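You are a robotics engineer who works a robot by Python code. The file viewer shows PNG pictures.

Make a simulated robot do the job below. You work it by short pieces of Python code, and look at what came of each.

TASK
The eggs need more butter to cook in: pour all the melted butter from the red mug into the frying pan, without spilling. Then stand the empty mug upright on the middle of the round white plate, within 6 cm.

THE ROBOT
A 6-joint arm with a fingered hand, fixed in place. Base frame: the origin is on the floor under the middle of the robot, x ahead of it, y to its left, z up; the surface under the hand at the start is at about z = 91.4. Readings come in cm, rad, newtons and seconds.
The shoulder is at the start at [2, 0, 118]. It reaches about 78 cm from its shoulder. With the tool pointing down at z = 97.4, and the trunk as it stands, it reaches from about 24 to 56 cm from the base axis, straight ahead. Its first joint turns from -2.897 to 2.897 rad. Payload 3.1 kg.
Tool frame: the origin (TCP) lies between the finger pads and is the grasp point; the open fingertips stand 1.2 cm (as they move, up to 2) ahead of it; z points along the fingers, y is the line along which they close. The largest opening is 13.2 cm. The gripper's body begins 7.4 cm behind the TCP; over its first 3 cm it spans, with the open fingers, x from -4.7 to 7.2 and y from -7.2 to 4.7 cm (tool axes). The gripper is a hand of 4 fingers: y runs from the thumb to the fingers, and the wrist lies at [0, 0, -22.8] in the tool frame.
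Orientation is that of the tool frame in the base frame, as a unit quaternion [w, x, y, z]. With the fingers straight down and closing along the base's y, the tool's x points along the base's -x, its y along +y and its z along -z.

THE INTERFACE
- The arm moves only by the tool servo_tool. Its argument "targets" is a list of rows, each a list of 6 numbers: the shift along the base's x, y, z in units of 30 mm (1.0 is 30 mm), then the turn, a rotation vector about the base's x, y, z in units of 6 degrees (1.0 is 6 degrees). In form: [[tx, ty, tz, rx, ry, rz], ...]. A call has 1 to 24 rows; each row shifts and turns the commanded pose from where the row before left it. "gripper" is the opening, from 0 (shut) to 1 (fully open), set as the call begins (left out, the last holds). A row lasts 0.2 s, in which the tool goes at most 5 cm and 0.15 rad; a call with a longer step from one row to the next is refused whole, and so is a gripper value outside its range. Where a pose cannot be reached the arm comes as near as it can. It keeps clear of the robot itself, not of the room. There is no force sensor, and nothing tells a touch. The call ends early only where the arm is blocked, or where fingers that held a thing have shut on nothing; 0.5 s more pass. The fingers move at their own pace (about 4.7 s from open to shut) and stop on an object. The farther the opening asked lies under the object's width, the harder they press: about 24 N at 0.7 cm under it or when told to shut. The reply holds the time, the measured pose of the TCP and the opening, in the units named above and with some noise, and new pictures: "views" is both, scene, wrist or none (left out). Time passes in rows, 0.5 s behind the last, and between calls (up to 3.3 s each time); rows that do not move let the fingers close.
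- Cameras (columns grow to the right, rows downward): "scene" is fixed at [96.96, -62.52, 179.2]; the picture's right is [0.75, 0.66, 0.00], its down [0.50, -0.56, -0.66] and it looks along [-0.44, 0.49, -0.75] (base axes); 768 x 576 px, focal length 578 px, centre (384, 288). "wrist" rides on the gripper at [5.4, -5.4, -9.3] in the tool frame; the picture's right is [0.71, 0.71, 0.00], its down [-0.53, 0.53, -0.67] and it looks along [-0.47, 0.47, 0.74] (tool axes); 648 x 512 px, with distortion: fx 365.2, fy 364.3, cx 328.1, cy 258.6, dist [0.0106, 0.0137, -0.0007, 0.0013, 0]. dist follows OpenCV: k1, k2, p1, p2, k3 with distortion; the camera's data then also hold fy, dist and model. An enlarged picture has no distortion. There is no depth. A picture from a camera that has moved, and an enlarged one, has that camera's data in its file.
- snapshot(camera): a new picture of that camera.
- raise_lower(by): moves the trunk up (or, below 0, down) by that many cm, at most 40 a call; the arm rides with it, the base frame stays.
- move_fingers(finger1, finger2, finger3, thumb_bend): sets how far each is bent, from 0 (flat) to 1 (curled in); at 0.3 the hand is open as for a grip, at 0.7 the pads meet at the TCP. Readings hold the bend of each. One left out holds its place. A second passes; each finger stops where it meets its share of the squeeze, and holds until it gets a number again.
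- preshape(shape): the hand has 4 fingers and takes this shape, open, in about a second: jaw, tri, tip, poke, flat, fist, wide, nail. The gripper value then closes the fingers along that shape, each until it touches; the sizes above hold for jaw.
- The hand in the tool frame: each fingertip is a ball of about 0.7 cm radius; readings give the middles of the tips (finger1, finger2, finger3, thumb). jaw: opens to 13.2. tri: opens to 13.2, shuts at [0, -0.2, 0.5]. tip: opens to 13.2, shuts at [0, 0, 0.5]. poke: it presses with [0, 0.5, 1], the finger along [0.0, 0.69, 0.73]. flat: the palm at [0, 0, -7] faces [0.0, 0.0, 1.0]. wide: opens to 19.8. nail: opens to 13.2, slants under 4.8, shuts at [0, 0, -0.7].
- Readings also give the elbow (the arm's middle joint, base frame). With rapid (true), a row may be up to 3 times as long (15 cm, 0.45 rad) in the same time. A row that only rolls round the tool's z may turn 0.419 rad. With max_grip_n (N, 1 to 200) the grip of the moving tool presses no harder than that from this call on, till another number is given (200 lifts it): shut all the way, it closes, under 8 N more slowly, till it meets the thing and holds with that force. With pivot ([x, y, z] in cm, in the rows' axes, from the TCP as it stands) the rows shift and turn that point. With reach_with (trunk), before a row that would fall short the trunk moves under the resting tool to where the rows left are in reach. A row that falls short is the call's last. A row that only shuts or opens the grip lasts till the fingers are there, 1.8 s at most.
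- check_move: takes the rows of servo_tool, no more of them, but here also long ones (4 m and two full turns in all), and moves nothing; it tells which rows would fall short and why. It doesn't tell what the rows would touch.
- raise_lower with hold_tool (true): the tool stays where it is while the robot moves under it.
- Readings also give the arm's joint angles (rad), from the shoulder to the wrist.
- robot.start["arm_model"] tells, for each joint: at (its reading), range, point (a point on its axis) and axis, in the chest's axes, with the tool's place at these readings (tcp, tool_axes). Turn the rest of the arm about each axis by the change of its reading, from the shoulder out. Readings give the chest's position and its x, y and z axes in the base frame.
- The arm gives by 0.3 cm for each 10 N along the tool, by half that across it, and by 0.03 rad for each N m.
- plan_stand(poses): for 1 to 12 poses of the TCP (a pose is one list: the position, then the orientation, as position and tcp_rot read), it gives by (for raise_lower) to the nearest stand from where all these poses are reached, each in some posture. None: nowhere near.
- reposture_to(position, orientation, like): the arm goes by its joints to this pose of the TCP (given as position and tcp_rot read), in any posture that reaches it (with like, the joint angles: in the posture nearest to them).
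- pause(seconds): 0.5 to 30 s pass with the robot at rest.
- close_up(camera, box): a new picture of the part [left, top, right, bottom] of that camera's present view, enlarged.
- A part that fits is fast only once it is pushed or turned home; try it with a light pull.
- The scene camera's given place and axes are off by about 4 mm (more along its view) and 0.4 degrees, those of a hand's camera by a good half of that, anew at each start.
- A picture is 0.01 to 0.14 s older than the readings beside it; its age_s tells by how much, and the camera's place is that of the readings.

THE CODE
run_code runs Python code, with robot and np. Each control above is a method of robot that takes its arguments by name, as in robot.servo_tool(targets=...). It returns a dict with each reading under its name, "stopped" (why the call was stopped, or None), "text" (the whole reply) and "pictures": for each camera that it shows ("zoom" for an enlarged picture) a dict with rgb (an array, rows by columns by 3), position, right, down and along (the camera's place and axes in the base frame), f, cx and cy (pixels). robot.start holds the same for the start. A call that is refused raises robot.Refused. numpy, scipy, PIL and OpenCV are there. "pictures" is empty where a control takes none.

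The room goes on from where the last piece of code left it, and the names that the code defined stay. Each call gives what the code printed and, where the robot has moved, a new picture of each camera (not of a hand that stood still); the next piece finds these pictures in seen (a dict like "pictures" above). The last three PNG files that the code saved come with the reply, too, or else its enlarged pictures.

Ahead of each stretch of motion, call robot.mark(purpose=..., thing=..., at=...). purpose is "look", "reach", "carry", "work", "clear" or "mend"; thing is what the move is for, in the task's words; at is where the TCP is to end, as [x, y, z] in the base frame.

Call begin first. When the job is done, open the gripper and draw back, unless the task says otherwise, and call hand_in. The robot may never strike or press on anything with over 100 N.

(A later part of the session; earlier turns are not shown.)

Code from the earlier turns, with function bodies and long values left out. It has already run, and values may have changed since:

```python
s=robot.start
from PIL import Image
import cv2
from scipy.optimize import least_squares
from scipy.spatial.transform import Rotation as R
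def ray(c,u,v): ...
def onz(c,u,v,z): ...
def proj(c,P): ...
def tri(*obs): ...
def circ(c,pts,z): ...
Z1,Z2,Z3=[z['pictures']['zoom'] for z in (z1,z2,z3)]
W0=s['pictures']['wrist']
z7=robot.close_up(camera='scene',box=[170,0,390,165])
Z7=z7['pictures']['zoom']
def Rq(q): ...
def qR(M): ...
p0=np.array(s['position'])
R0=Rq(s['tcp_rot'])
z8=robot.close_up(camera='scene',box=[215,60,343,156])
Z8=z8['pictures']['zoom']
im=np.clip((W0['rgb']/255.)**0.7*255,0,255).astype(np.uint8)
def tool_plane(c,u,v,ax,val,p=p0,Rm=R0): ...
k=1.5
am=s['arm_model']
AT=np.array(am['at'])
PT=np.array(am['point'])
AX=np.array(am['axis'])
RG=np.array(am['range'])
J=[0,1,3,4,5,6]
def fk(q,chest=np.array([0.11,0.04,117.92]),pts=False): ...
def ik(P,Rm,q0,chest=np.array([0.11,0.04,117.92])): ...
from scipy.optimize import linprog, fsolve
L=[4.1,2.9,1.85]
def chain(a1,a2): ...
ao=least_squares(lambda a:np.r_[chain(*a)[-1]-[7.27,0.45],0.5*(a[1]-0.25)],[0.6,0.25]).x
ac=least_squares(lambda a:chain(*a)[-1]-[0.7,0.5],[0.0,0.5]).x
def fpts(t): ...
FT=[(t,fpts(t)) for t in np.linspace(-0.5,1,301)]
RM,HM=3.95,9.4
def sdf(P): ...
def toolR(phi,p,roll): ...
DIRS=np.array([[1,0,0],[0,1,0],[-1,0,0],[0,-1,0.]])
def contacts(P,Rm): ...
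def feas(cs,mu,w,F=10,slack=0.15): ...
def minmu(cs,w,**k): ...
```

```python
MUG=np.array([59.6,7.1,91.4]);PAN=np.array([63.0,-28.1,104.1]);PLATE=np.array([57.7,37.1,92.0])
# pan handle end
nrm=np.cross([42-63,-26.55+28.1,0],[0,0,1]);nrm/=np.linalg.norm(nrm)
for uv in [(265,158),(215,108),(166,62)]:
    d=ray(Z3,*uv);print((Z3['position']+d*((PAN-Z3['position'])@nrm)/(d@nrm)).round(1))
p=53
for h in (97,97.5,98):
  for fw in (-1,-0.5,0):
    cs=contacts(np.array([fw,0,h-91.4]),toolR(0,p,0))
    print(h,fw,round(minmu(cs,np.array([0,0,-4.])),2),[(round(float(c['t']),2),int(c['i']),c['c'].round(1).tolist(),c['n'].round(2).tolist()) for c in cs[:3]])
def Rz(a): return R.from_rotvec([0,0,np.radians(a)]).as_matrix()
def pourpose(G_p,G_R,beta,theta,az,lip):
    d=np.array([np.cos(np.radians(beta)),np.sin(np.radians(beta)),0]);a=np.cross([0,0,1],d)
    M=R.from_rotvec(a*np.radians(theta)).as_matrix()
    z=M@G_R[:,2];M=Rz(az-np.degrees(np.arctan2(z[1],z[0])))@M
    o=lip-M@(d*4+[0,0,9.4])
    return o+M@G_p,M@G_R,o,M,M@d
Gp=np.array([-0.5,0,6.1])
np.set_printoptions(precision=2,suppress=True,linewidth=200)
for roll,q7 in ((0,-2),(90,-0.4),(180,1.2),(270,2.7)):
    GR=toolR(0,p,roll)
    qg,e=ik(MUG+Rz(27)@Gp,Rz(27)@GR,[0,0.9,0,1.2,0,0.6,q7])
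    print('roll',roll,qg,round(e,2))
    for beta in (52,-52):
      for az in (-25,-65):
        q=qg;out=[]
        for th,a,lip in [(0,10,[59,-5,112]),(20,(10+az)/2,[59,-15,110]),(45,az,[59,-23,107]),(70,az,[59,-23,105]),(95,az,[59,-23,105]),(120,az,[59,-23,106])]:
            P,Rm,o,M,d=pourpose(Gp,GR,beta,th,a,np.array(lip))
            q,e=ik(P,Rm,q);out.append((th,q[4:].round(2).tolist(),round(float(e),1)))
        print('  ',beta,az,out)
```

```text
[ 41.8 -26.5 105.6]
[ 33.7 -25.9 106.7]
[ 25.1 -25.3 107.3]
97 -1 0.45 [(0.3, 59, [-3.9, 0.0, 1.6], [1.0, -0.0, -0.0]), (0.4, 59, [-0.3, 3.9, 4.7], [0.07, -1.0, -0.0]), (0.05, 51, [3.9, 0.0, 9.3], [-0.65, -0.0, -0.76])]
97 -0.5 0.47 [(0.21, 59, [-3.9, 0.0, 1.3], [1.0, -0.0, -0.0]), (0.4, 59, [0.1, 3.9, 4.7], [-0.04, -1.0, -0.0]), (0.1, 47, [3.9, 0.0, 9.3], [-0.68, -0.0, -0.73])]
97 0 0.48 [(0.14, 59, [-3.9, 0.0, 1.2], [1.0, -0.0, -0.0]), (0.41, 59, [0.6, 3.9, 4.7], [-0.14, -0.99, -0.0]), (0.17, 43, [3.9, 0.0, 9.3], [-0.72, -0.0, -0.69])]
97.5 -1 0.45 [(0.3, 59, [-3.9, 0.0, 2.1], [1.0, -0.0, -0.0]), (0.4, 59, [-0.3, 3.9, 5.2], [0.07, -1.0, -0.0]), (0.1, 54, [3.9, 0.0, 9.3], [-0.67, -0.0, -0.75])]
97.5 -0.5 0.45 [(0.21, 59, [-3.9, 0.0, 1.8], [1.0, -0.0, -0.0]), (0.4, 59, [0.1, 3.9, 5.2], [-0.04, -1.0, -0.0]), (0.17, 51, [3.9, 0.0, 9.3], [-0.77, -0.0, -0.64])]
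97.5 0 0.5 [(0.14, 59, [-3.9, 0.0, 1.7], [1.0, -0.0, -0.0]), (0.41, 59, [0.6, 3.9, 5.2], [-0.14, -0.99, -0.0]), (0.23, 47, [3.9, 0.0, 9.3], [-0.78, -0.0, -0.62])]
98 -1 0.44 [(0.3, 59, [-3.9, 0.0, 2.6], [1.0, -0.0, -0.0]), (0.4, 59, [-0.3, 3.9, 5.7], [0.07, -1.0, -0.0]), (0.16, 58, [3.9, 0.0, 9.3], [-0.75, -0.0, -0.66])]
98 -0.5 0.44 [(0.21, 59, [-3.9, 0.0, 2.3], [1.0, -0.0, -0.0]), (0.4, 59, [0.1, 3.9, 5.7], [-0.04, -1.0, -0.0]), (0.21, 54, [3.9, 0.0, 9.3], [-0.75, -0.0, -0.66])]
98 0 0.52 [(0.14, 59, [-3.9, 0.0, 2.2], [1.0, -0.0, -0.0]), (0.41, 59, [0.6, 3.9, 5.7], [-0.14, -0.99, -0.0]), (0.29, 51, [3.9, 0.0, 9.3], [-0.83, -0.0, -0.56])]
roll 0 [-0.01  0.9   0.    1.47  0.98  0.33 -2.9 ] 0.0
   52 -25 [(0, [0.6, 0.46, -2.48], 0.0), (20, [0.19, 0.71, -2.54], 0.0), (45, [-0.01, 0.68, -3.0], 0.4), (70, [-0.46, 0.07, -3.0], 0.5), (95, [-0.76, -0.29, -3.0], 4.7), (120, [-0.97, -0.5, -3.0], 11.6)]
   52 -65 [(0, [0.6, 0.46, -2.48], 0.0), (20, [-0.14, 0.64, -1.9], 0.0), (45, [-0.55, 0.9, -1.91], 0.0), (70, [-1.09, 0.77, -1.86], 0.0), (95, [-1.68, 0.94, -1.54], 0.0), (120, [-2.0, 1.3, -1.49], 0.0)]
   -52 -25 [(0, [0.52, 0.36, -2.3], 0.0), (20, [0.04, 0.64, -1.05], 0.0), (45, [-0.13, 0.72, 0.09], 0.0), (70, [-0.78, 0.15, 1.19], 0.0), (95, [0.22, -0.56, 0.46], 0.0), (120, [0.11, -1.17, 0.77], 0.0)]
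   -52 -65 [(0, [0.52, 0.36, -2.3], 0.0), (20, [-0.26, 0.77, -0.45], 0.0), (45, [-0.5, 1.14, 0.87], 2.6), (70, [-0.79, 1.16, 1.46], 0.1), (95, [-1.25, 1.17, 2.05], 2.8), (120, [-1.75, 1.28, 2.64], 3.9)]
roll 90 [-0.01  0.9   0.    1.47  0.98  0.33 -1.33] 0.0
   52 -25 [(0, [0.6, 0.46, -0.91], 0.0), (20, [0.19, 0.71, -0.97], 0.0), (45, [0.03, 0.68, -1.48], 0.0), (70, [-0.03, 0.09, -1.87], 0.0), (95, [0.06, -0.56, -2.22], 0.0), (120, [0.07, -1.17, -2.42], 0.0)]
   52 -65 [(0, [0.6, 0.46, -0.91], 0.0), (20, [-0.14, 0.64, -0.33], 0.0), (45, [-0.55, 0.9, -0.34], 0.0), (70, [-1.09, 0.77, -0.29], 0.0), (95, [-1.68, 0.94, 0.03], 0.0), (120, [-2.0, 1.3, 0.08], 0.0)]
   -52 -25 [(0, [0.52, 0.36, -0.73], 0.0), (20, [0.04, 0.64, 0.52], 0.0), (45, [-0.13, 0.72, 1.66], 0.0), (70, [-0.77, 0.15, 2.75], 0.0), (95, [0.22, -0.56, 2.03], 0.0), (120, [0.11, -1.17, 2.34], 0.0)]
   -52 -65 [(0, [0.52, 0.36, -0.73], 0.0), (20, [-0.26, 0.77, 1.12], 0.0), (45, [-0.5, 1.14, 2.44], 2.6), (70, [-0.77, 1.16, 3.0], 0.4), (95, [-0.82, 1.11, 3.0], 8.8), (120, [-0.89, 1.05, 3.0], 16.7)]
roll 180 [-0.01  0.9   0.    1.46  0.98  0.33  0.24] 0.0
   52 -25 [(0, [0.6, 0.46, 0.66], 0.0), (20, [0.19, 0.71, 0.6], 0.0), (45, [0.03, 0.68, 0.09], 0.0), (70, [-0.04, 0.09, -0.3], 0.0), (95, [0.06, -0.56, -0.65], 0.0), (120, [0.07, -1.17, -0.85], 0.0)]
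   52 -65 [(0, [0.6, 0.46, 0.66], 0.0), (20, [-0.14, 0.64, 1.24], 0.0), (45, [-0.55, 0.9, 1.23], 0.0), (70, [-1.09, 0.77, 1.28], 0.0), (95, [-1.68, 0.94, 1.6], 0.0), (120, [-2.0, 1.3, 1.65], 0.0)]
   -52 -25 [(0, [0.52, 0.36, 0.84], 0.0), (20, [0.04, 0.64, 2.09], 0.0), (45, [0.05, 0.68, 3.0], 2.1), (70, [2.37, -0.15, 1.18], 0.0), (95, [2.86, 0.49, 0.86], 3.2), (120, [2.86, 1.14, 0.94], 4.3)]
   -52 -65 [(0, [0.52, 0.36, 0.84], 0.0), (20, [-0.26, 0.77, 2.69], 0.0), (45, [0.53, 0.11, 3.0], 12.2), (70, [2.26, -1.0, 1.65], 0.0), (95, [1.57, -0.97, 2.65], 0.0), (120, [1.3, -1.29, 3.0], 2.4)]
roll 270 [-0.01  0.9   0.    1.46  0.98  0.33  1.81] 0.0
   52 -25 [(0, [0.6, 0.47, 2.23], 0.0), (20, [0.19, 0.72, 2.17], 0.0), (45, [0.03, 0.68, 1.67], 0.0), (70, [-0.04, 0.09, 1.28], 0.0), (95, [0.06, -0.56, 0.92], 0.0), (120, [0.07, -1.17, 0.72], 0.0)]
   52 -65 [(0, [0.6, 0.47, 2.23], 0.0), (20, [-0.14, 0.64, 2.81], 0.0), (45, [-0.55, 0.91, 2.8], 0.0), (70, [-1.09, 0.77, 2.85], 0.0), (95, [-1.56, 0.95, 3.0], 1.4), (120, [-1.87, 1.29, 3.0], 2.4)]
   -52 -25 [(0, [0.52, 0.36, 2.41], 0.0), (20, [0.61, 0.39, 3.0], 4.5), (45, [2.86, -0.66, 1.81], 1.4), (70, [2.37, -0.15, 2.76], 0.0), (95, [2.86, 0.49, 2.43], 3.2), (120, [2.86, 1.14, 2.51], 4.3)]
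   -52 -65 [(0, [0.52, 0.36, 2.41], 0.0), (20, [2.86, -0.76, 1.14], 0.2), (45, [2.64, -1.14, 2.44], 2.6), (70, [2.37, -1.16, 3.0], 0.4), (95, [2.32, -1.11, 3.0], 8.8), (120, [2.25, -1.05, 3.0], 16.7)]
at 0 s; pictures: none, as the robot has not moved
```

```python
from scipy.spatial.transform import Slerp
PHI=35;p=53
Gp=np.array([-0.4,0,6.2]);GR=toolR(0,p,0)
Pg=MUG+Rz(PHI)@Gp;Rg=Rz(PHI)@GR
adir=Rz(PHI)@np.array([np.cos(np.radians(62)),0,-np.sin(np.radians(62))])
Ppre=Pg-9*adir
for dz in (0,-4,-6,-8):
    ch=np.array([0.11,0.04,117.92+dz])
    qg,e=ik(Pg,Rg,[0,0.9,0,1.2,0.5,0.6,-2.3],ch);print(dz,'grasp',qg,round(e,2))
    q,e=ik(Ppre,Rg,qg,ch);print('   pre',q,round(e,2))
    q=qg
    for th,a,lip in [(0,10,[60,0,114]),(20,-25,[60,-13,112]),(45,-55,[60,-23,108]),(70,-60,[60,-27,105]),(95,-60,[60,-27,105]),(120,-60,[60,-27,106])]:
        P,Rm,o,M,d=pourpose(Gp,GR,52,th,a,np.array(lip))
        q,e=ik(P,Rm,q,ch);print('   ',th,q,round(e,2),P,fk(q,ch,True)[2][4])
    q,e=ik(PLATE+Rz(33)@Gp,Rz(33)@GR,qg,ch);print('   plate',q,round(e,2))
def rows_from(poses,P,Rm):
    rows=[]
    for P2,R2 in poses:
        rows.append([*((P2-P)/3.0),*(np.degrees(R.from_matrix(R2@Rm.T).as_rotvec())/6)]);P,Rm=P2,R2
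    return [[float(x) for x in r] for r in rows]
print(robot.check_move(targets=rows_from([(Ppre,Rg),(Pg,Rg)],p0,R0))['text'])
```

```text
0 grasp [ 0.02  0.93  0.    1.39  0.95  0.45 -3.  ] 0.0
   pre [ 0.08  0.65  0.    1.58  0.84  0.54 -2.92] 0.0
    0 [ 0.14  0.56  0.    1.52  0.43  0.47 -2.21] 0.0 [ 57.73  -3.6  110.8 ] [ 44.23  -5.99 128.99]
    20 [ 0.27  0.7   0.    1.24 -0.12  0.72 -1.93] 0.0 [ 56.9  -17.04 110.45] [ 46.98 -12.42 130.43]
    45 [ 0.34  0.95  0.    0.87 -0.45  0.86 -2.17] 0.0 [ 57.7  -27.75 108.74] [ 50.35 -17.25 127.58]
    70 [ 0.32  0.99  0.    1.01 -1.02  0.66 -2.06] 0.0 [ 59.12 -31.38 107.9 ] [ 50.2  -15.93 122.05]
    95 [ 0.23  0.99  0.    1.25 -1.81  0.8  -1.54] 0.0 [ 59.69 -29.82 109.51] [ 48.83 -11.   116.33]
    120 [ 0.17  1.12  0.    1.28 -2.17  1.18 -1.42] 0.0 [ 59.7  -27.66 111.28] [ 48.35  -7.99 109.49]
   plate [-0.59  1.21  0.    0.8  -0.02  0.49 -1.54] 0.0
-4 grasp [ 0.02  0.84  0.    1.39  0.82  0.51 -2.86] 0.0
   pre [ 0.08  0.59  0.    1.54  0.72  0.62 -2.77] 0.0
    0 [ 0.14  0.51  0.    1.45  0.35  0.58 -2.12] 0.0 [ 57.73  -3.6  110.8 ] [ 44.23  -5.99 128.99]
    20 [ 0.27  0.67  0.    1.14 -0.11  0.84 -1.95] 0.0 [ 56.9  -17.04 110.45] [ 46.98 -12.42 130.43]
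    45 [ 0.34  0.94  0.    0.76 -0.4   0.98 -2.24] 0.0 [ 57.7  -27.75 108.74] [ 50.35 -17.25 127.58]
    70 [ 0.32  0.94  0.    0.96 -0.92  0.72 -2.19] 0.0 [ 59.12 -31.38 107.9 ] [ 50.2  -15.93 122.05]
    95 [ 0.23  0.9   0.    1.25 -1.73  0.78 -1.65] 0.0 [ 59.69 -29.82 109.51] [ 48.83 -11.   116.33]
    120 [ 0.17  1.02  0.    1.31 -2.15  1.15 -1.47] 0.0 [ 59.7  -27.66 111.28] [ 48.35  -7.99 109.49]
   plate [-0.59  1.13  0.    0.79 -0.02  0.57 -1.55] 0.0
-6 grasp [ 0.02  0.8   0.    1.39  0.76  0.54 -2.79] 0.0
   pre [ 0.08  0.56  0.    1.51  0.67  0.67 -2.71] 0.0
    0 [ 0.14  0.5   0.    1.41  0.32  0.64 -2.08] 0.0 [ 57.73  -3.6  110.8 ] [ 44.23  -5.99 128.99]
    20 [ 0.27  0.66  0.    1.08 -0.1   0.91 -1.96] 0.0 [ 56.9  -17.04 110.45] [ 46.98 -12.42 130.43]
    45 [ 0.34  0.94  0.    0.68 -0.38  1.05 -2.27] 0.0 [ 57.7  -27.75 108.74] [ 50.35 -17.25 127.58]
    70 [ 0.32  0.92  0.    0.93 -0.87  0.75 -2.26] 0.0 [ 59.12 -31.38 107.9 ] [ 50.2  -15.93 122.05]
    95 [ 0.23  0.87  0.    1.24 -1.68  0.77 -1.72] 0.0 [ 59.69 -29.82 109.51] [ 48.83 -11.   116.33]
    120 [ 0.17  0.97  0.    1.33 -2.13  1.13 -1.51] 0.0 [ 59.7  -27.66 111.28] [ 48.35  -7.99 109.49]
   plate [-0.59  1.1   0.    0.78 -0.01  0.62 -1.55] 0.0
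-8 grasp [ 0.02  0.77  0.    1.37  0.71  0.58 -2.73] 0.0
   pre [ 0.08  0.53  0.    1.47  0.62  0.71 -2.65] 0.0
    0 [ 0.14  0.48  0.    1.35  0.29  0.71 -2.05] 0.0 [ 57.73  -3.6  110.8 ] [ 44.23  -5.99 128.99]
    20 [ 0.27  0.66  0.    1.01 -0.1   0.98 -1.97] 0.0 [ 56.9  -17.04 110.45] [ 46.98 -12.42 130.43]
    45 [ 0.34  0.97  0.    0.55 -0.37  1.14 -2.31] 0.0 [ 57.7  -27.75 108.74] [ 50.35 -17.25 127.58]
    70 [ 0.32  0.9   0.    0.88 -0.82  0.79 -2.32] 0.0 [ 59.12 -31.38 107.9 ] [ 50.2  -15.93 122.05]
    95 [ 0.23  0.84  0.    1.22 -1.63  0.77 -1.79] 0.0 [ 59.69 -29.82 109.51] [ 48.83 -11.   116.33]
    120 [ 0.17  0.92  0.    1.33 -2.11  1.11 -1.55] 0.0 [ 59.7  -27.66 111.28] [ 48.35  -7.99 109.49]
   plate [-0.59  1.08  0.    0.75 -0.01  0.67 -1.55] 0.0
every row is in reach
fingertips at the last pose, as now bent (base frame): [[54.8, 3.8, 93.0], [55.3, 13.0, 97.4], [64.2, 10.4, 101.7], [63.6, 1.1, 97.4]]
at 0 s; pictures: scene, wrist
```

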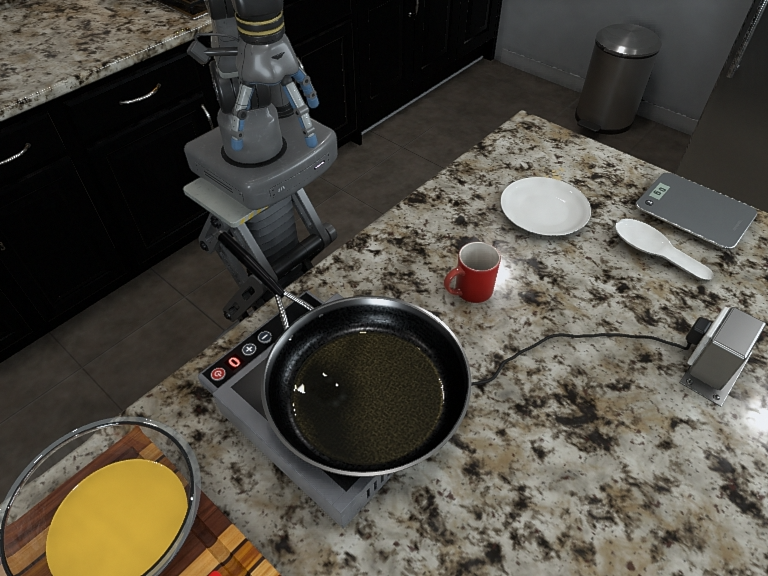

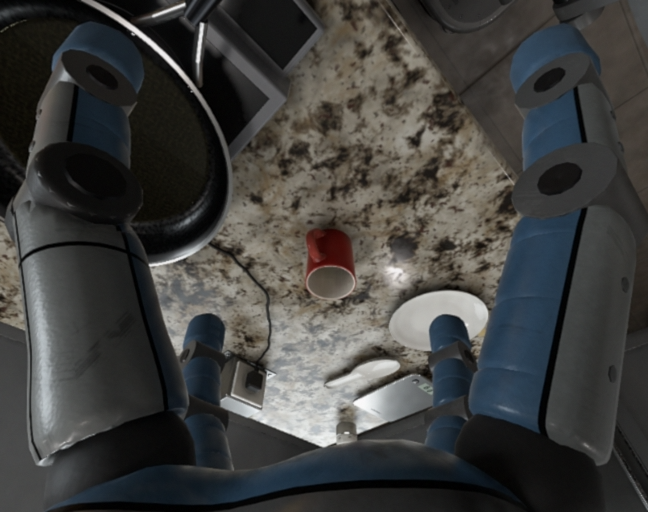

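```python
def ease(n):
    t=np.arange(1,n+1)/n; return 0.5*(3*t**2-2*t**3)+0.5*(0.5-0.5*np.cos(np.pi*t))
def slerp(Ra,Rb,t): return R.from_rotvec(t*R.from_matrix(Rb@Ra.T).as_rotvec()).as_matrix()@Ra
def bez(C,t):
    C=[np.array(c,float) for c in C]
    while len(C)>1: C=[a*(1-t)+b*t for a,b in zip(C[:-1],C[1:])]
    return C[0]
def go(poses,**k):
    global CP,CR,last
    rows=rows_from(poses,CP,CR);a=np.array(rows)
    print('max step cm/rad',(np.linalg.norm(a[:,:3],axis=1).max()*3).round(2),np.radians(np.linalg.norm(a[:,3:],axis=1).max()*6).round(3))
    last=robot.servo_tool(targets=rows,**k)
    CP,CR=poses[-1]
    print(last['text'])
    print('err',np.array(last['position'])-CP,np.degrees(R.from_matrix(Rq(last['tcp_rot'])@CR.T).as_rotvec()),'stopped',last['stopped'])
    return last
robot.mark(purpose='reach',thing='red mug',at=Pg.round(1).tolist())
r=robot.raise_lower(by=-6);print(r['text'])
CP=np.array(r['position']);CR=Rq(r['tcp_rot'])
C=[CP,Ppre-12*adir,Ppre]
go([(bez(C,t),slerp(CR,Rg,t)) for t in ease(15)])
zs=robot.close_up(camera='scene',box=[370,130,590,320])
zw=robot.close_up(camera='wrist',box=[130,40,520,350])
```

```text
time_s: 1.3
position: [35.75, -17.35, 125.85]
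tcp_rot: [-0.001, 0.0, 1.0, 0.0]
width: 13.19
shape: jaw
bend: [0.3, 0.3, 0.3, 0.3]
fingertips: [[7.23, 0.02, 0.56], [-0.01, 7.27, 0.5], [-7.17, -0.03, 0.5], [0.08, -7.3, 0.49]]
joint angles: [0.476, 0.405, 0.0, 0.798, -0.002, 1.939, -2.047]
elbow: [14.41, -6.29, 135.8]
trunk travel left (down, up): [-24.5, 14.1]
chest position: [0.17, -0.01, 112.0]
chest axes: [[1.0, 0.0, -0.001], [0.0, 1.0, -0.0003], [0.001, 0.0003, 1.0]]
max step cm/rad 3.96 0.09
time_s: 5.5
position: [55.64, 4.42, 105.69]
tcp_rot: [0.305, -0.286, 0.903, 0.095]
width: 13.19
shape: jaw
bend: [0.3, 0.3, 0.3, 0.3]
fingertips: [[7.23, 0.02, 0.56], [-0.01, 7.27, 0.5], [-7.17, -0.03, 0.5], [0.08, -7.3, 0.49]]
joint angles: [0.084, 0.538, 0.0, 1.531, 0.677, 0.66, -2.721]
elbow: [18.77, -1.43, 134.0]
joints allow a turn about the tool's z of: [5.585, -0.175]
trunk travel left (down, up): [-24.5, 14.1]
chest position: [0.2, 0.04, 112.03]
chest axes: [[1.0, 0.0, -0.0013], [0.0, 1.0, -0.0007], [0.0013, 0.0007, 1.0]]
err [-0.17 -0.03  0.14] [ 0.02 -0.32  0.09] stopped None
at 6 s; pictures: scene, wrist, 014_zoom.png, 015_zoom.png
```

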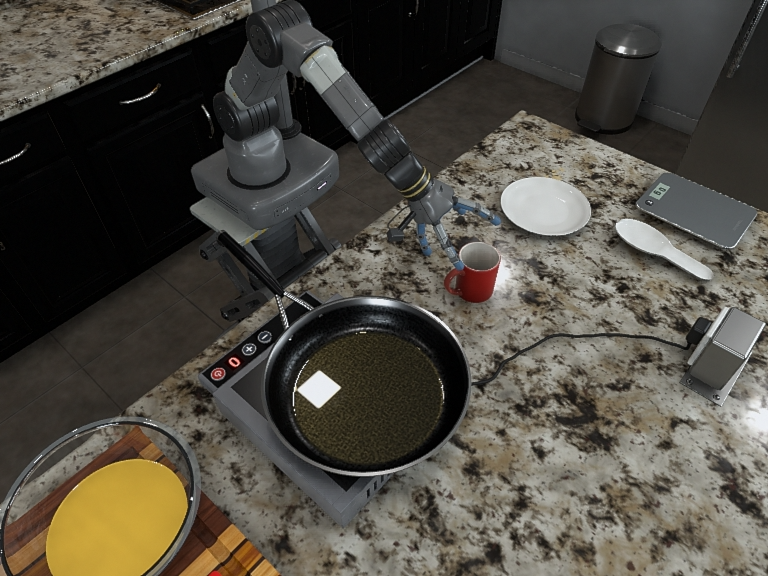

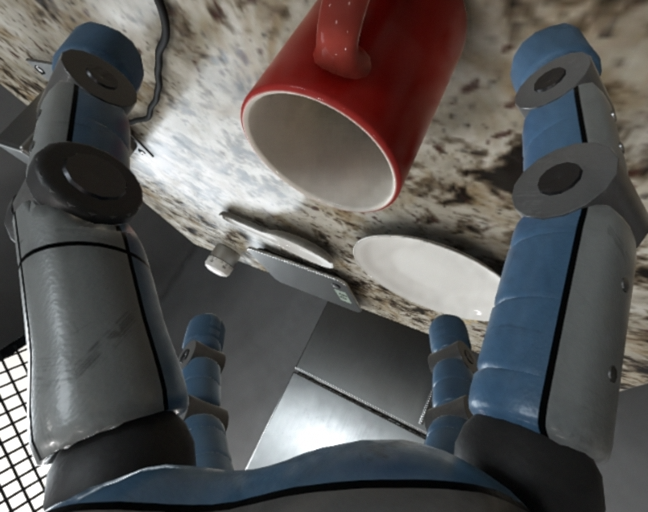

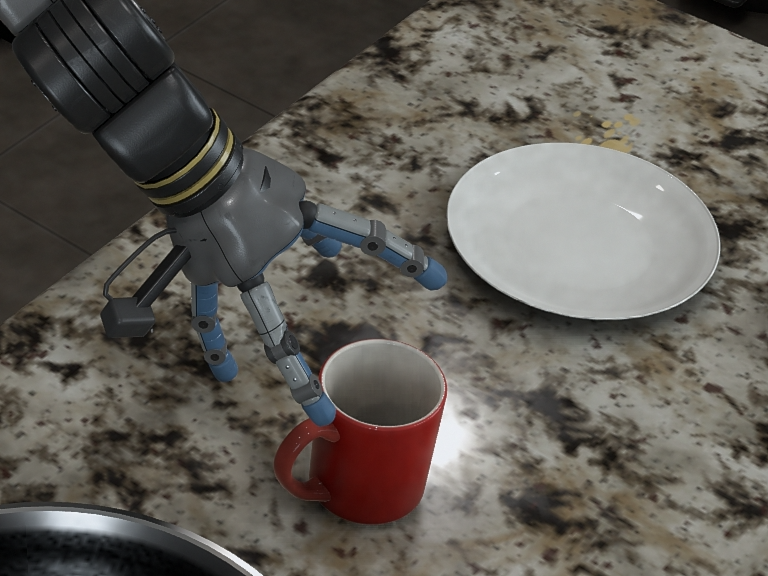

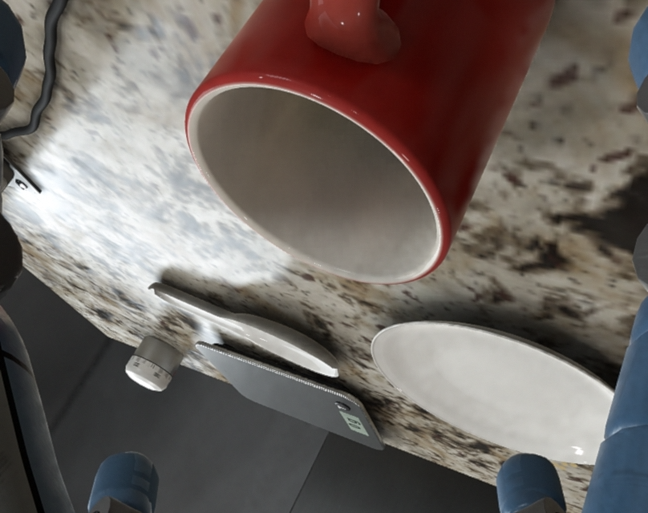

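```python
ZW=zw['pictures']['zoom'];ZS=zs['pictures']['zoom']
def ring(c,r,M=np.eye(3),n=72):
    a=np.arange(n)*2*np.pi/n
    return np.array(c)+np.c_[r*np.cos(a),r*np.sin(a),0*a]@M.T
def draw(c,sets,name,k=1.5):
    im=cv2.resize(c['rgb'],None,fx=k,fy=k,interpolation=cv2.INTER_CUBIC)
    for P,col in sets:
        for u,v in proj(c,P):
            if abs(u)<5000 and abs(v)<5000: cv2.circle(im,(int(u*k),int(v*k)),2,col,-1)
    Image.fromarray(im).save(name)
# red/white border = top of rim
rimw=[(190,125),(202,96),(240,84),(290,91),(350,119),(400,158),(432,203),(441,240),(425,270),(385,281),(330,271),(270,240),(222,197),(198,158)]
for z in (100.4,100.6,100.8,101,101.2): print(z,circ(ZW,rimw,z))
rim1b=[(285,195),(300,152),(345,121),(400,109),(460,118),(512,148),(540,190),(541,225),(520,259),(475,285),(420,294),(360,281),(315,252),(292,222)]
rim2b=[(196,368),(210,325),(255,288),(325,274),(395,289),(440,322),(458,370),(441,411),(398,441),(330,455),(262,442),(214,407)]
for z in (100.6,100.8): print(z,circ(Z1,rim1b,z),circ(Z2,rim2b,z))
Pn=np.array(last['position']);Rn=Rq(last['tcp_rot'])
tips=np.array(last['fingertips'])@Rn.T+Pn
sets=[(ring(MUG+[0,0,9.2],4.0),(0,255,0)),(ring(MUG,3.85),(0,255,255)),(tips,(255,255,0))]
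draw(ZW,sets,'a.png');draw(ZS,sets,'b.png')
print((onz(ZW,352,38,98.9)-MUG))
```

```text
100.4 (array([59.72,  7.79,  4.09]), np.float64(0.08))
100.6 (array([59.52,  7.51,  4.  ]), np.float64(0.08))
100.8 (array([59.33,  7.23,  3.92]), np.float64(0.08))
101 (array([59.13,  6.95,  3.83]), np.float64(0.08))
101.2 (array([58.94,  6.67,  3.75]), np.float64(0.08))
100.6 (array([59.52,  7.33,  3.81]), np.float64(0.08)) (array([59.8 ,  7.26,  3.85]), np.float64(0.07))
100.8 (array([59.62,  7.16,  3.8 ]), np.float64(0.08)) (array([59.65,  7.11,  3.83]), np.float64(0.07))
[-1.65 -3.69  7.5 ]
at 6 s; pictures: a.png, b.png
```

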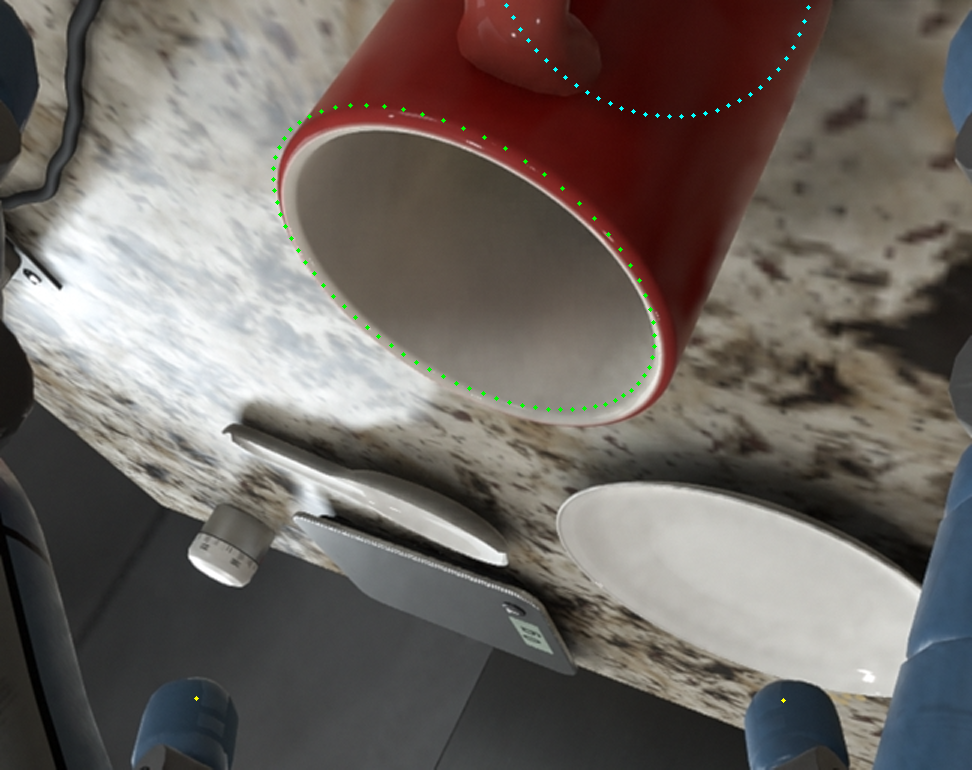

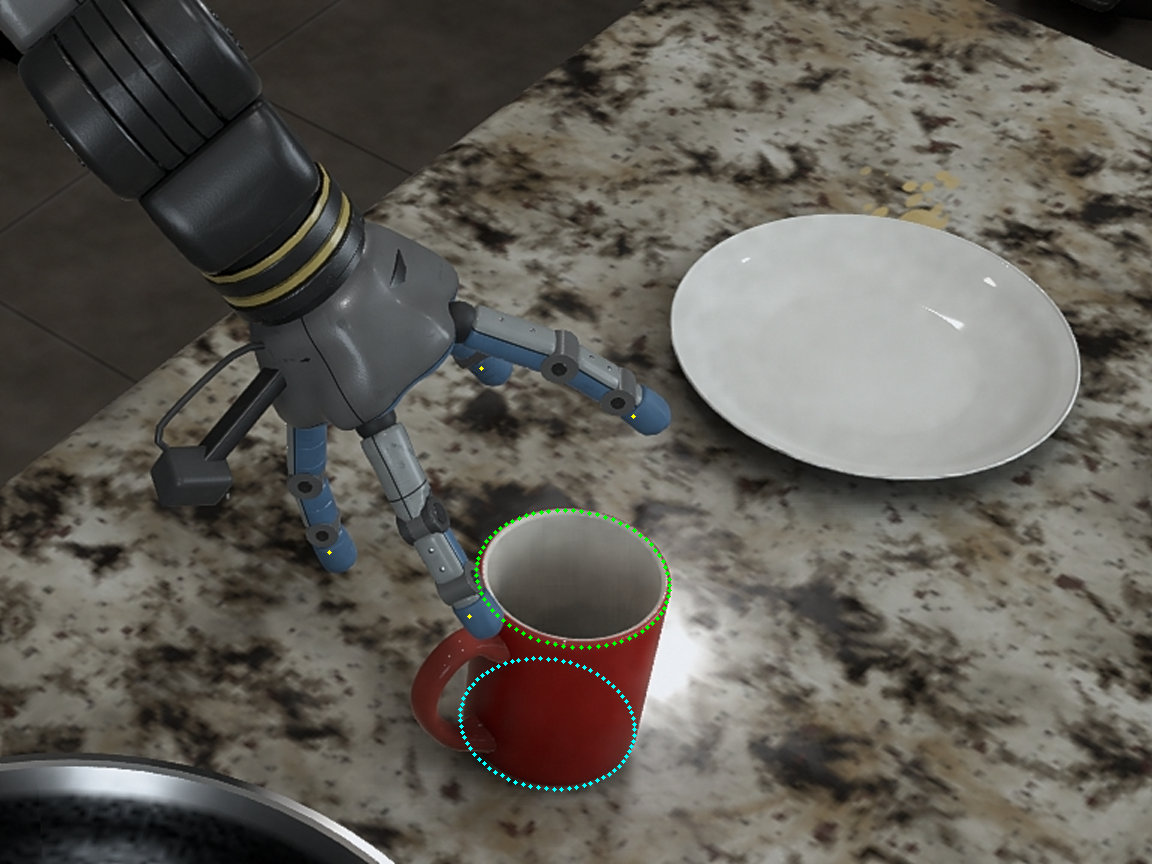

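```python
MUG=np.array([59.22,7.0,91.4])
Pg=MUG+Rz(PHI)@Gp
CP=CP+0.7*(Pn-CP);CR=slerp(CR,Rn,0.5)
robot.mark(purpose='reach',thing='red mug',at=Pg.round(1).tolist())
go([(bez([CP,Pg],t),slerp(CR,Rg,t)) for t in ease(8)])
zs=robot.close_up(camera='scene',box=[390,205,540,318])
ZS=zs['pictures']['zoom']
```

```text
max step cm/rad 1.68 0.001
time_s: 7.4
position: [58.98, 6.84, 97.51]
tcp_rot: [0.302, -0.285, 0.905, 0.095]
width: 13.19
shape: jaw
bend: [0.3, 0.3, 0.3, 0.3]
fingertips: [[7.23, 0.02, 0.56], [-0.01, 7.27, 0.5], [-7.17, -0.03, 0.5], [0.08, -7.3, 0.49]]
joint angles: [0.024, 0.784, 0.0, 1.415, 0.778, 0.532, -2.808]
elbow: [23.86, -0.64, 129.22]
joints allow a turn about the tool's z of: [5.76, -0.175]
trunk travel left (down, up): [-24.5, 14.1]
chest position: [0.06, 0.02, 111.95]
chest axes: [[1.0, 0.0, -0.0015], [0.0, 1.0, -0.0008], [0.0015, 0.0008, 1.0]]
err [ 0.09  0.07 -0.09] [-0.06  0.07 -0.04] stopped None
at 7 s; pictures: scene, wrist, 018_zoom.png
```

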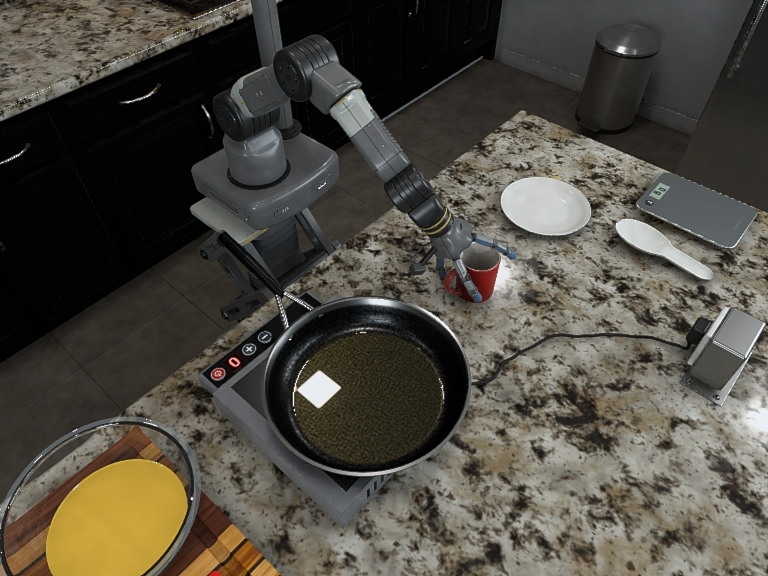

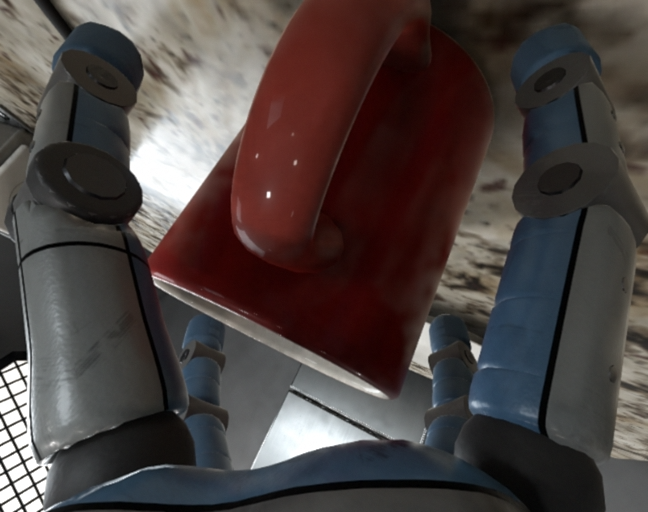

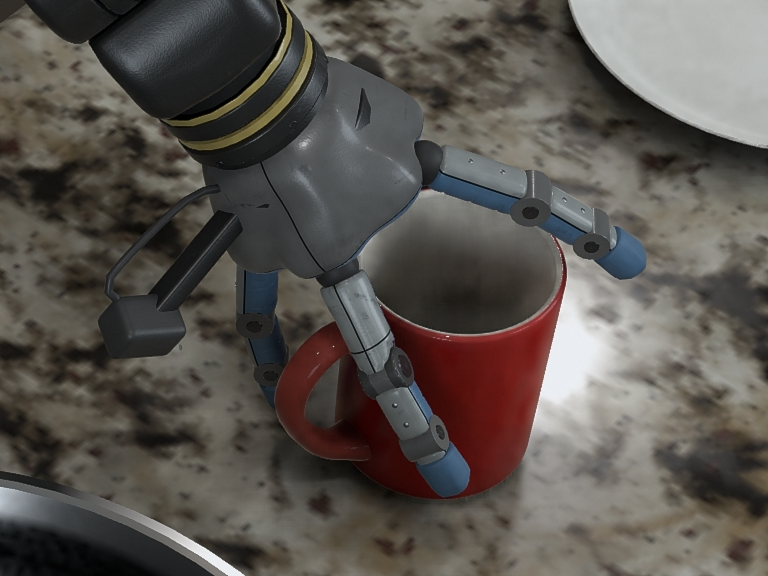

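```python
Wbefore=seen['wrist']
last=robot.servo_tool(targets=[[0]*6]*4,gripper=0.42);print(last['text'])
zs=robot.close_up(camera='scene',box=[390,205,540,318])
ZS=zs['pictures']['zoom']
```

```text
time_s: 10.1
position: [58.93, 6.66, 97.61]
tcp_rot: [0.298, -0.285, 0.906, 0.094]
width: 7.7
shape: jaw
bend: [0.42, 0.51, 0.46, 0.46]
fingertips: [[5.23, 0.09, 0.53], [0.02, 3.9, 0.37], [-4.68, -0.03, 0.54], [-0.03, -4.55, 0.46]]
joint angles: [0.024, 0.784, 0.0, 1.41, 0.754, 0.539, -2.782]
elbow: [23.82, -0.72, 129.21]
joints allow a turn about the tool's z of: [5.76, -0.175]
trunk travel left (down, up): [-24.5, 14.1]
chest position: [0.12, 0.07, 111.94]
chest axes: [[1.0, 0.0, -0.0007], [0.0, 1.0, -0.0006], [0.0007, 0.0006, 1.0]]
at 10 s; pictures: scene, wrist, 021_zoom.png
```

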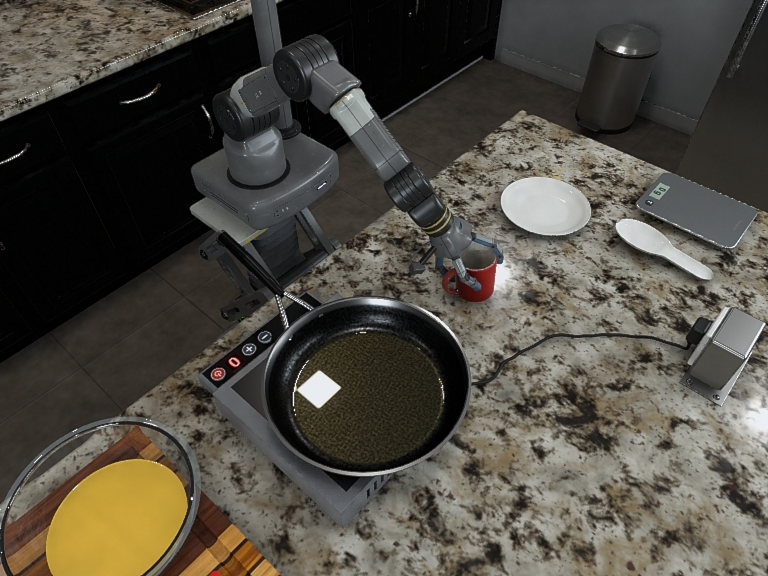

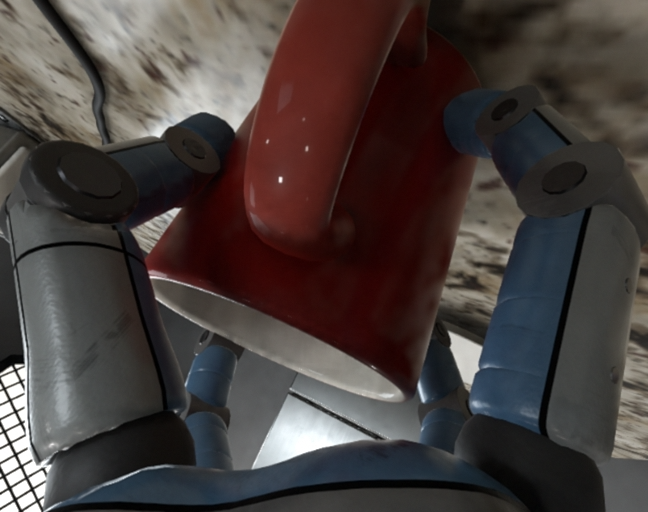

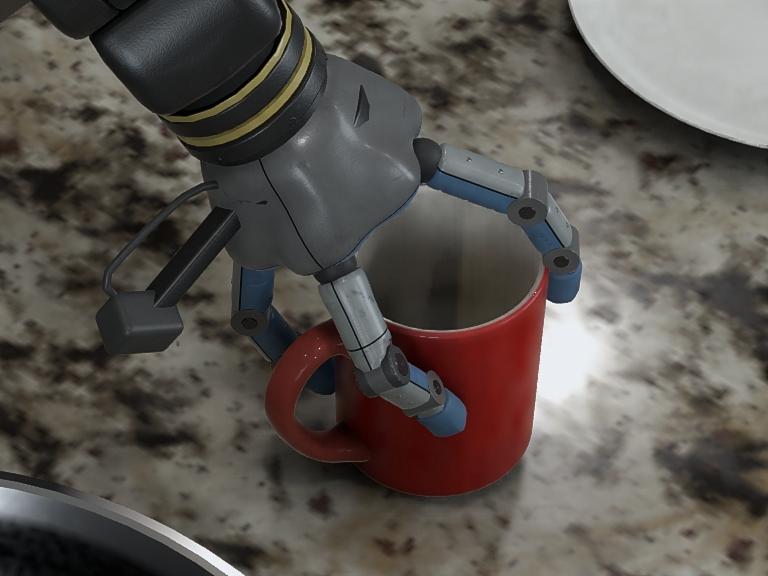

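```python
def show(c,name,k=2,g=0.6):
    im=np.clip((c['rgb']/255.)**g*255,0,255).astype(np.uint8)
    Image.fromarray(cv2.resize(im,None,fx=k,fy=k,interpolation=cv2.INTER_CUBIC)).save(name)
Wg=seen['wrist']
show(Wbefore,'a.png');show(Wg,'b.png')
```

```text
at 10 s; pictures: a.png, b.png
```

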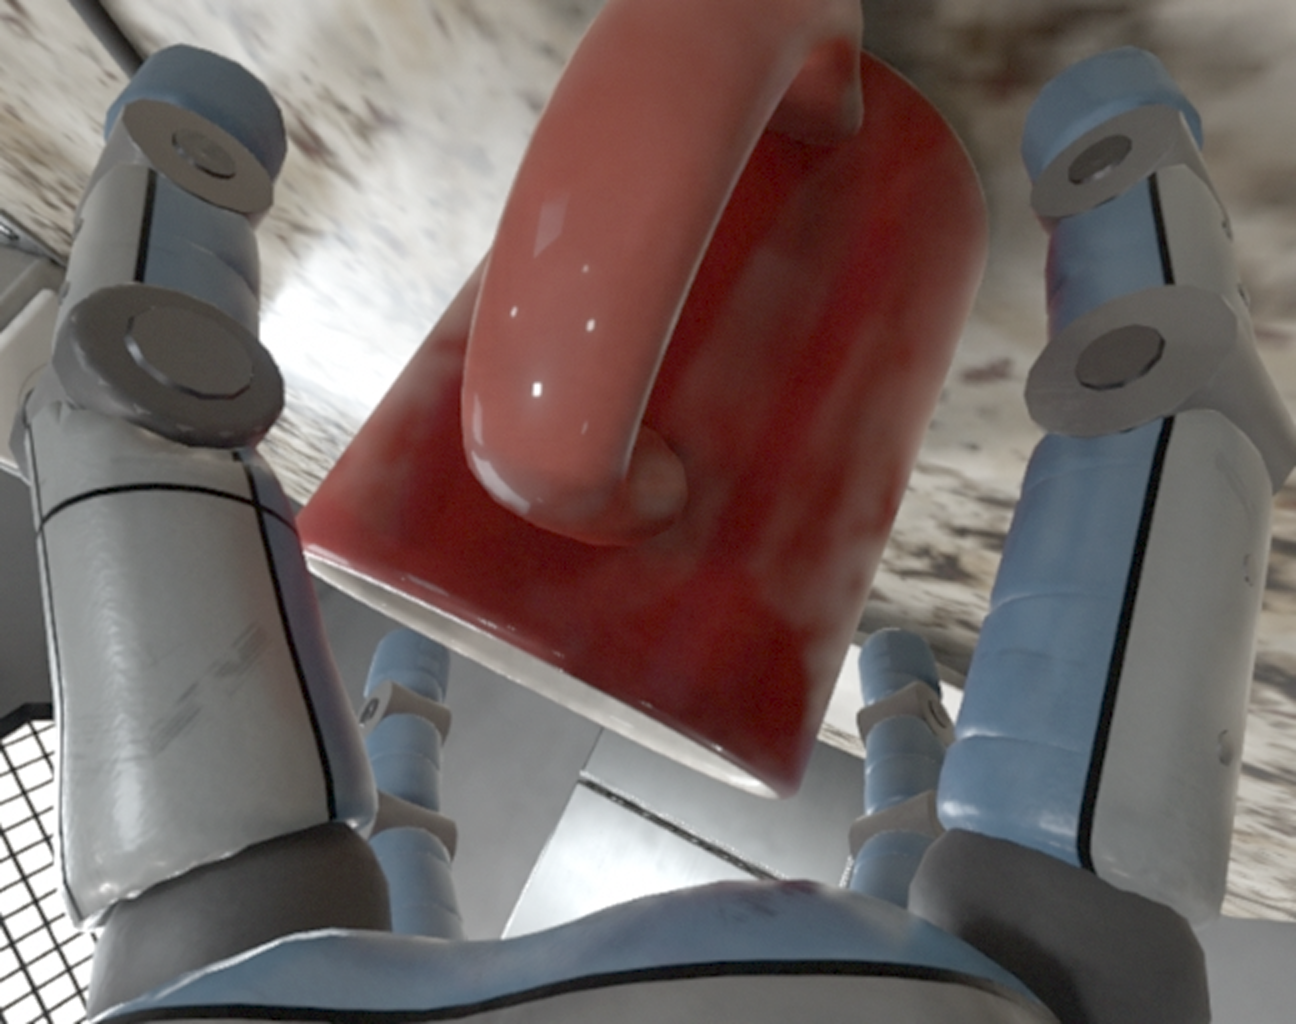

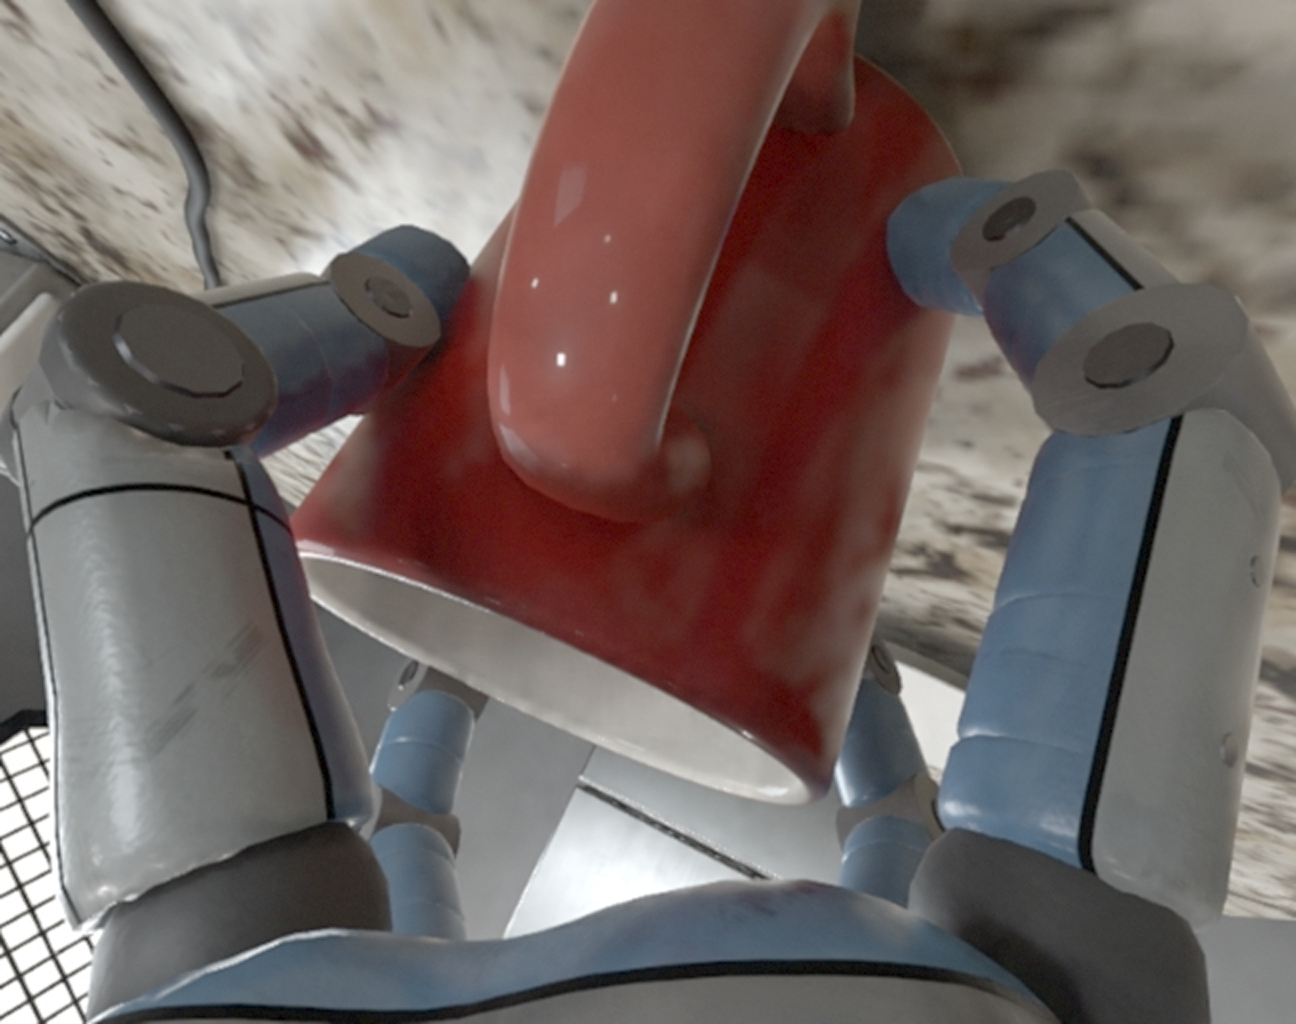

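```python
def axisM(a): return R.from_rotvec([a[0],a[1],0]).as_matrix()
def fitmug(c,rim,sil,x0,M0=np.eye(3),rr=3.82,rs=None,k=2):
    def f(x):
        M=M0@axisM(x[3:5]);u=M[:,2];top=x[:3]
        pr=proj(c,ring(top,rr,M,720))
        res=[]
        for q in np.array(rim)/k:
            i=np.linalg.norm(pr-q,axis=1).argmin();t=pr[(i+1)%720]-pr[i-1];t/=np.linalg.norm(t)
            e=q-pr[i];res.append(t[0]*e[1]-t[1]*e[0])
        for q in np.array(sil)/k:
            d=ray(c,*q);n=np.cross(d,u);n/=np.linalg.norm(n)
            res.append((abs((top-c['position'])@n)-(x[5] if rs is None else rs))*30)
        return np.array(res+[0.01*(x[5]-4)])
    r=least_squares(f,np.r_[x0,4.0])
    return r.x[:3],(M0@axisM(r.x[3:5]))[:,2],r.x[5],r.fun
rimA=[(305,553),(350,566),(420,596),(500,634),(600,686),(700,741),(760,778),(780,796),(740,789),(680,766),(600,727),(500,673),(400,620),(330,580)]
silA=[(310,503),(380,402),(450,303),(485,255),(810,745),(860,612),(910,478),(960,340)]
print(fitmug(Wbefore,rimA,silA,np.r_[MUG+[0,0,9.5],0,0]))
rimB=[(305,553),(350,559),(420,581),(500,612),(600,659),(700,709),(770,752),(810,795),(770,803),(700,784),(600,746),(500,698),(400,648),(330,608)]
silB=[(300,505),(355,427),(475,262),(505,220),(838,755),(870,630),(905,490),(945,335)]
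top,u,rs,fun=fitmug(Wg,rimB,silB,np.r_[MUG+[-0.5,-0.5,9.5],0.07,-0.07]);print(top,u,rs,fun)
Pn=np.array(last['position']);Rn=Rq(last['tcp_rot'])
print('tilt',np.degrees(np.arccos(u[2])),'in f,l',Rz(-PHI)@u,'bottom',top-9.45*u)
# camera in tool
camR=lambda c:np.c_[c['right'],c['down'],c['along']]
CT=R0.T@camR(W0);print(CT,Rn.T@(Wg['position']-Pn))
def intool(c,top,u):
    Rt=camR(c)@CT.T
    return Rt.T@(top-c['position'])+[5.4,-5.4,-9.3],Rt.T@u
Ttop,Tu=intool(Wg,top,u);print(Ttop,Tu)
for t in last['fingertips']:
    v=np.array(t)-Ttop;print('tip depth',(-v@Tu).round(2),'radial',np.linalg.norm(v-(v@Tu)*Tu).round(2),(v-(v@Tu)*Tu))
```

```text
(array([ 59.1 ,   6.67, 101.27]), array([-0.  , -0.01,  1.  ]), np.float64(3.934433289984647), array([-1.27,  0.13,  0.29,  0.28, -0.2 , -0.1 ,  0.16,  0.31,  0.5 ,  1.34,  0.45, -1.39, -1.1 , -0.55,  0.54,  0.56,  0.03, -0.65,  0.51,  0.39, -0.03, -1.36, -0.  ]))
[ 58.62   6.16 101.38] [-0.07 -0.06  1.  ] 3.91740479229944 [-0.46  0.54  0.23 -0.   -1.13 -0.25  0.18  0.07  1.08  0.62 -0.02 -1.86 -1.36 -0.26  1.91  1.44 -1.18 -1.81  2.75  1.38 -0.9  -3.6  -0.  ]
tilt 5.111263576415396 in f,l [-0.09 -0.01  1.  ] bottom [59.26  6.71 91.97]
[[ 0.71 -0.53 -0.47]
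 [ 0.71  0.52  0.47]
 [ 0.   -0.67  0.74]] [ 5.46 -5.24 -9.37]
[-1.89 -0.37 -3.32] [-0.52 -0.01 -0.86]
tip depth 6.99 radial 4.11 [ 3.5   0.38 -2.12]
tip depth 4.2 radial 4.23 [-0.27  4.22  0.1 ]
tip depth 1.86 radial 4.4 [-3.76  0.32  2.27]
tip depth 4.15 radial 4.24 [-0.29 -4.23  0.24]
at 10 s; pictures: none, as the robot has not moved
```

```python
HEFF=9.87
def grip_from(Ttop,Tu):
    u=Tu/np.linalg.norm(Tu);f=np.array([0,0,1.])-u[2]*u;f/=np.linalg.norm(f)
    M=np.c_[f,np.cross(u,f),u]   # mug axes in tool
    o=Ttop-9.4*u
    return -M.T@o,M.T
Gp2,GR2=grip_from(Ttop,Tu);print(Gp2,GR2)
P1=CP+[0,-0.2,4.5];R1=Rz(PHI-3)@GR2
robot.mark(purpose='carry',thing='red mug',at=[58.5,-29.0,109.5])
go([(bez([CP,P1],t),slerp(CR,R1,t)) for t in ease(6)])
a=robot.snapshot(camera='wrist')['pictures']['wrist'];show(a,'a.png')
zs=robot.close_up(camera='scene',box=[390,190,540,303]);show(zs['pictures']['zoom'],'b.png',1,0.8)
```

```text
[0.1  0.33 5.58] [[-0.86 -0.02  0.52]
 [-0.02  1.    0.  ]
 [-0.52 -0.01 -0.86]]
max step cm/rad 1.11 0.026
time_s: 11.8
position: [58.8, 6.54, 102.16]
tcp_rot: [0.258, -0.276, 0.923, 0.07]
width: 7.68
shape: jaw
bend: [0.43, 0.51, 0.47, 0.46]
fingertips: [[4.99, -0.06, 0.52], [0.0, 3.88, 0.47], [-4.55, -0.02, 0.55], [-0.03, -4.55, 0.46]]
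joint angles: [-0.005, 0.726, 0.0, 1.286, 0.433, 0.702, -2.419]
elbow: [22.71, 0.13, 130.4]
joints allow a turn about the tool's z of: [5.411, -0.524]
trunk travel left (down, up): [-24.5, 14.1]
chest position: [0.25, 0.08, 111.88]
chest axes: [[1.0, 0.0, -0.0018], [0.0, 1.0, -0.0008], [0.0018, 0.0008, 1.0]]
err [-0.09 -0.03  0.06] [-0.16  0.12 -0.05] stopped None
at 12 s; pictures: scene, wrist, a.png, b.png
```

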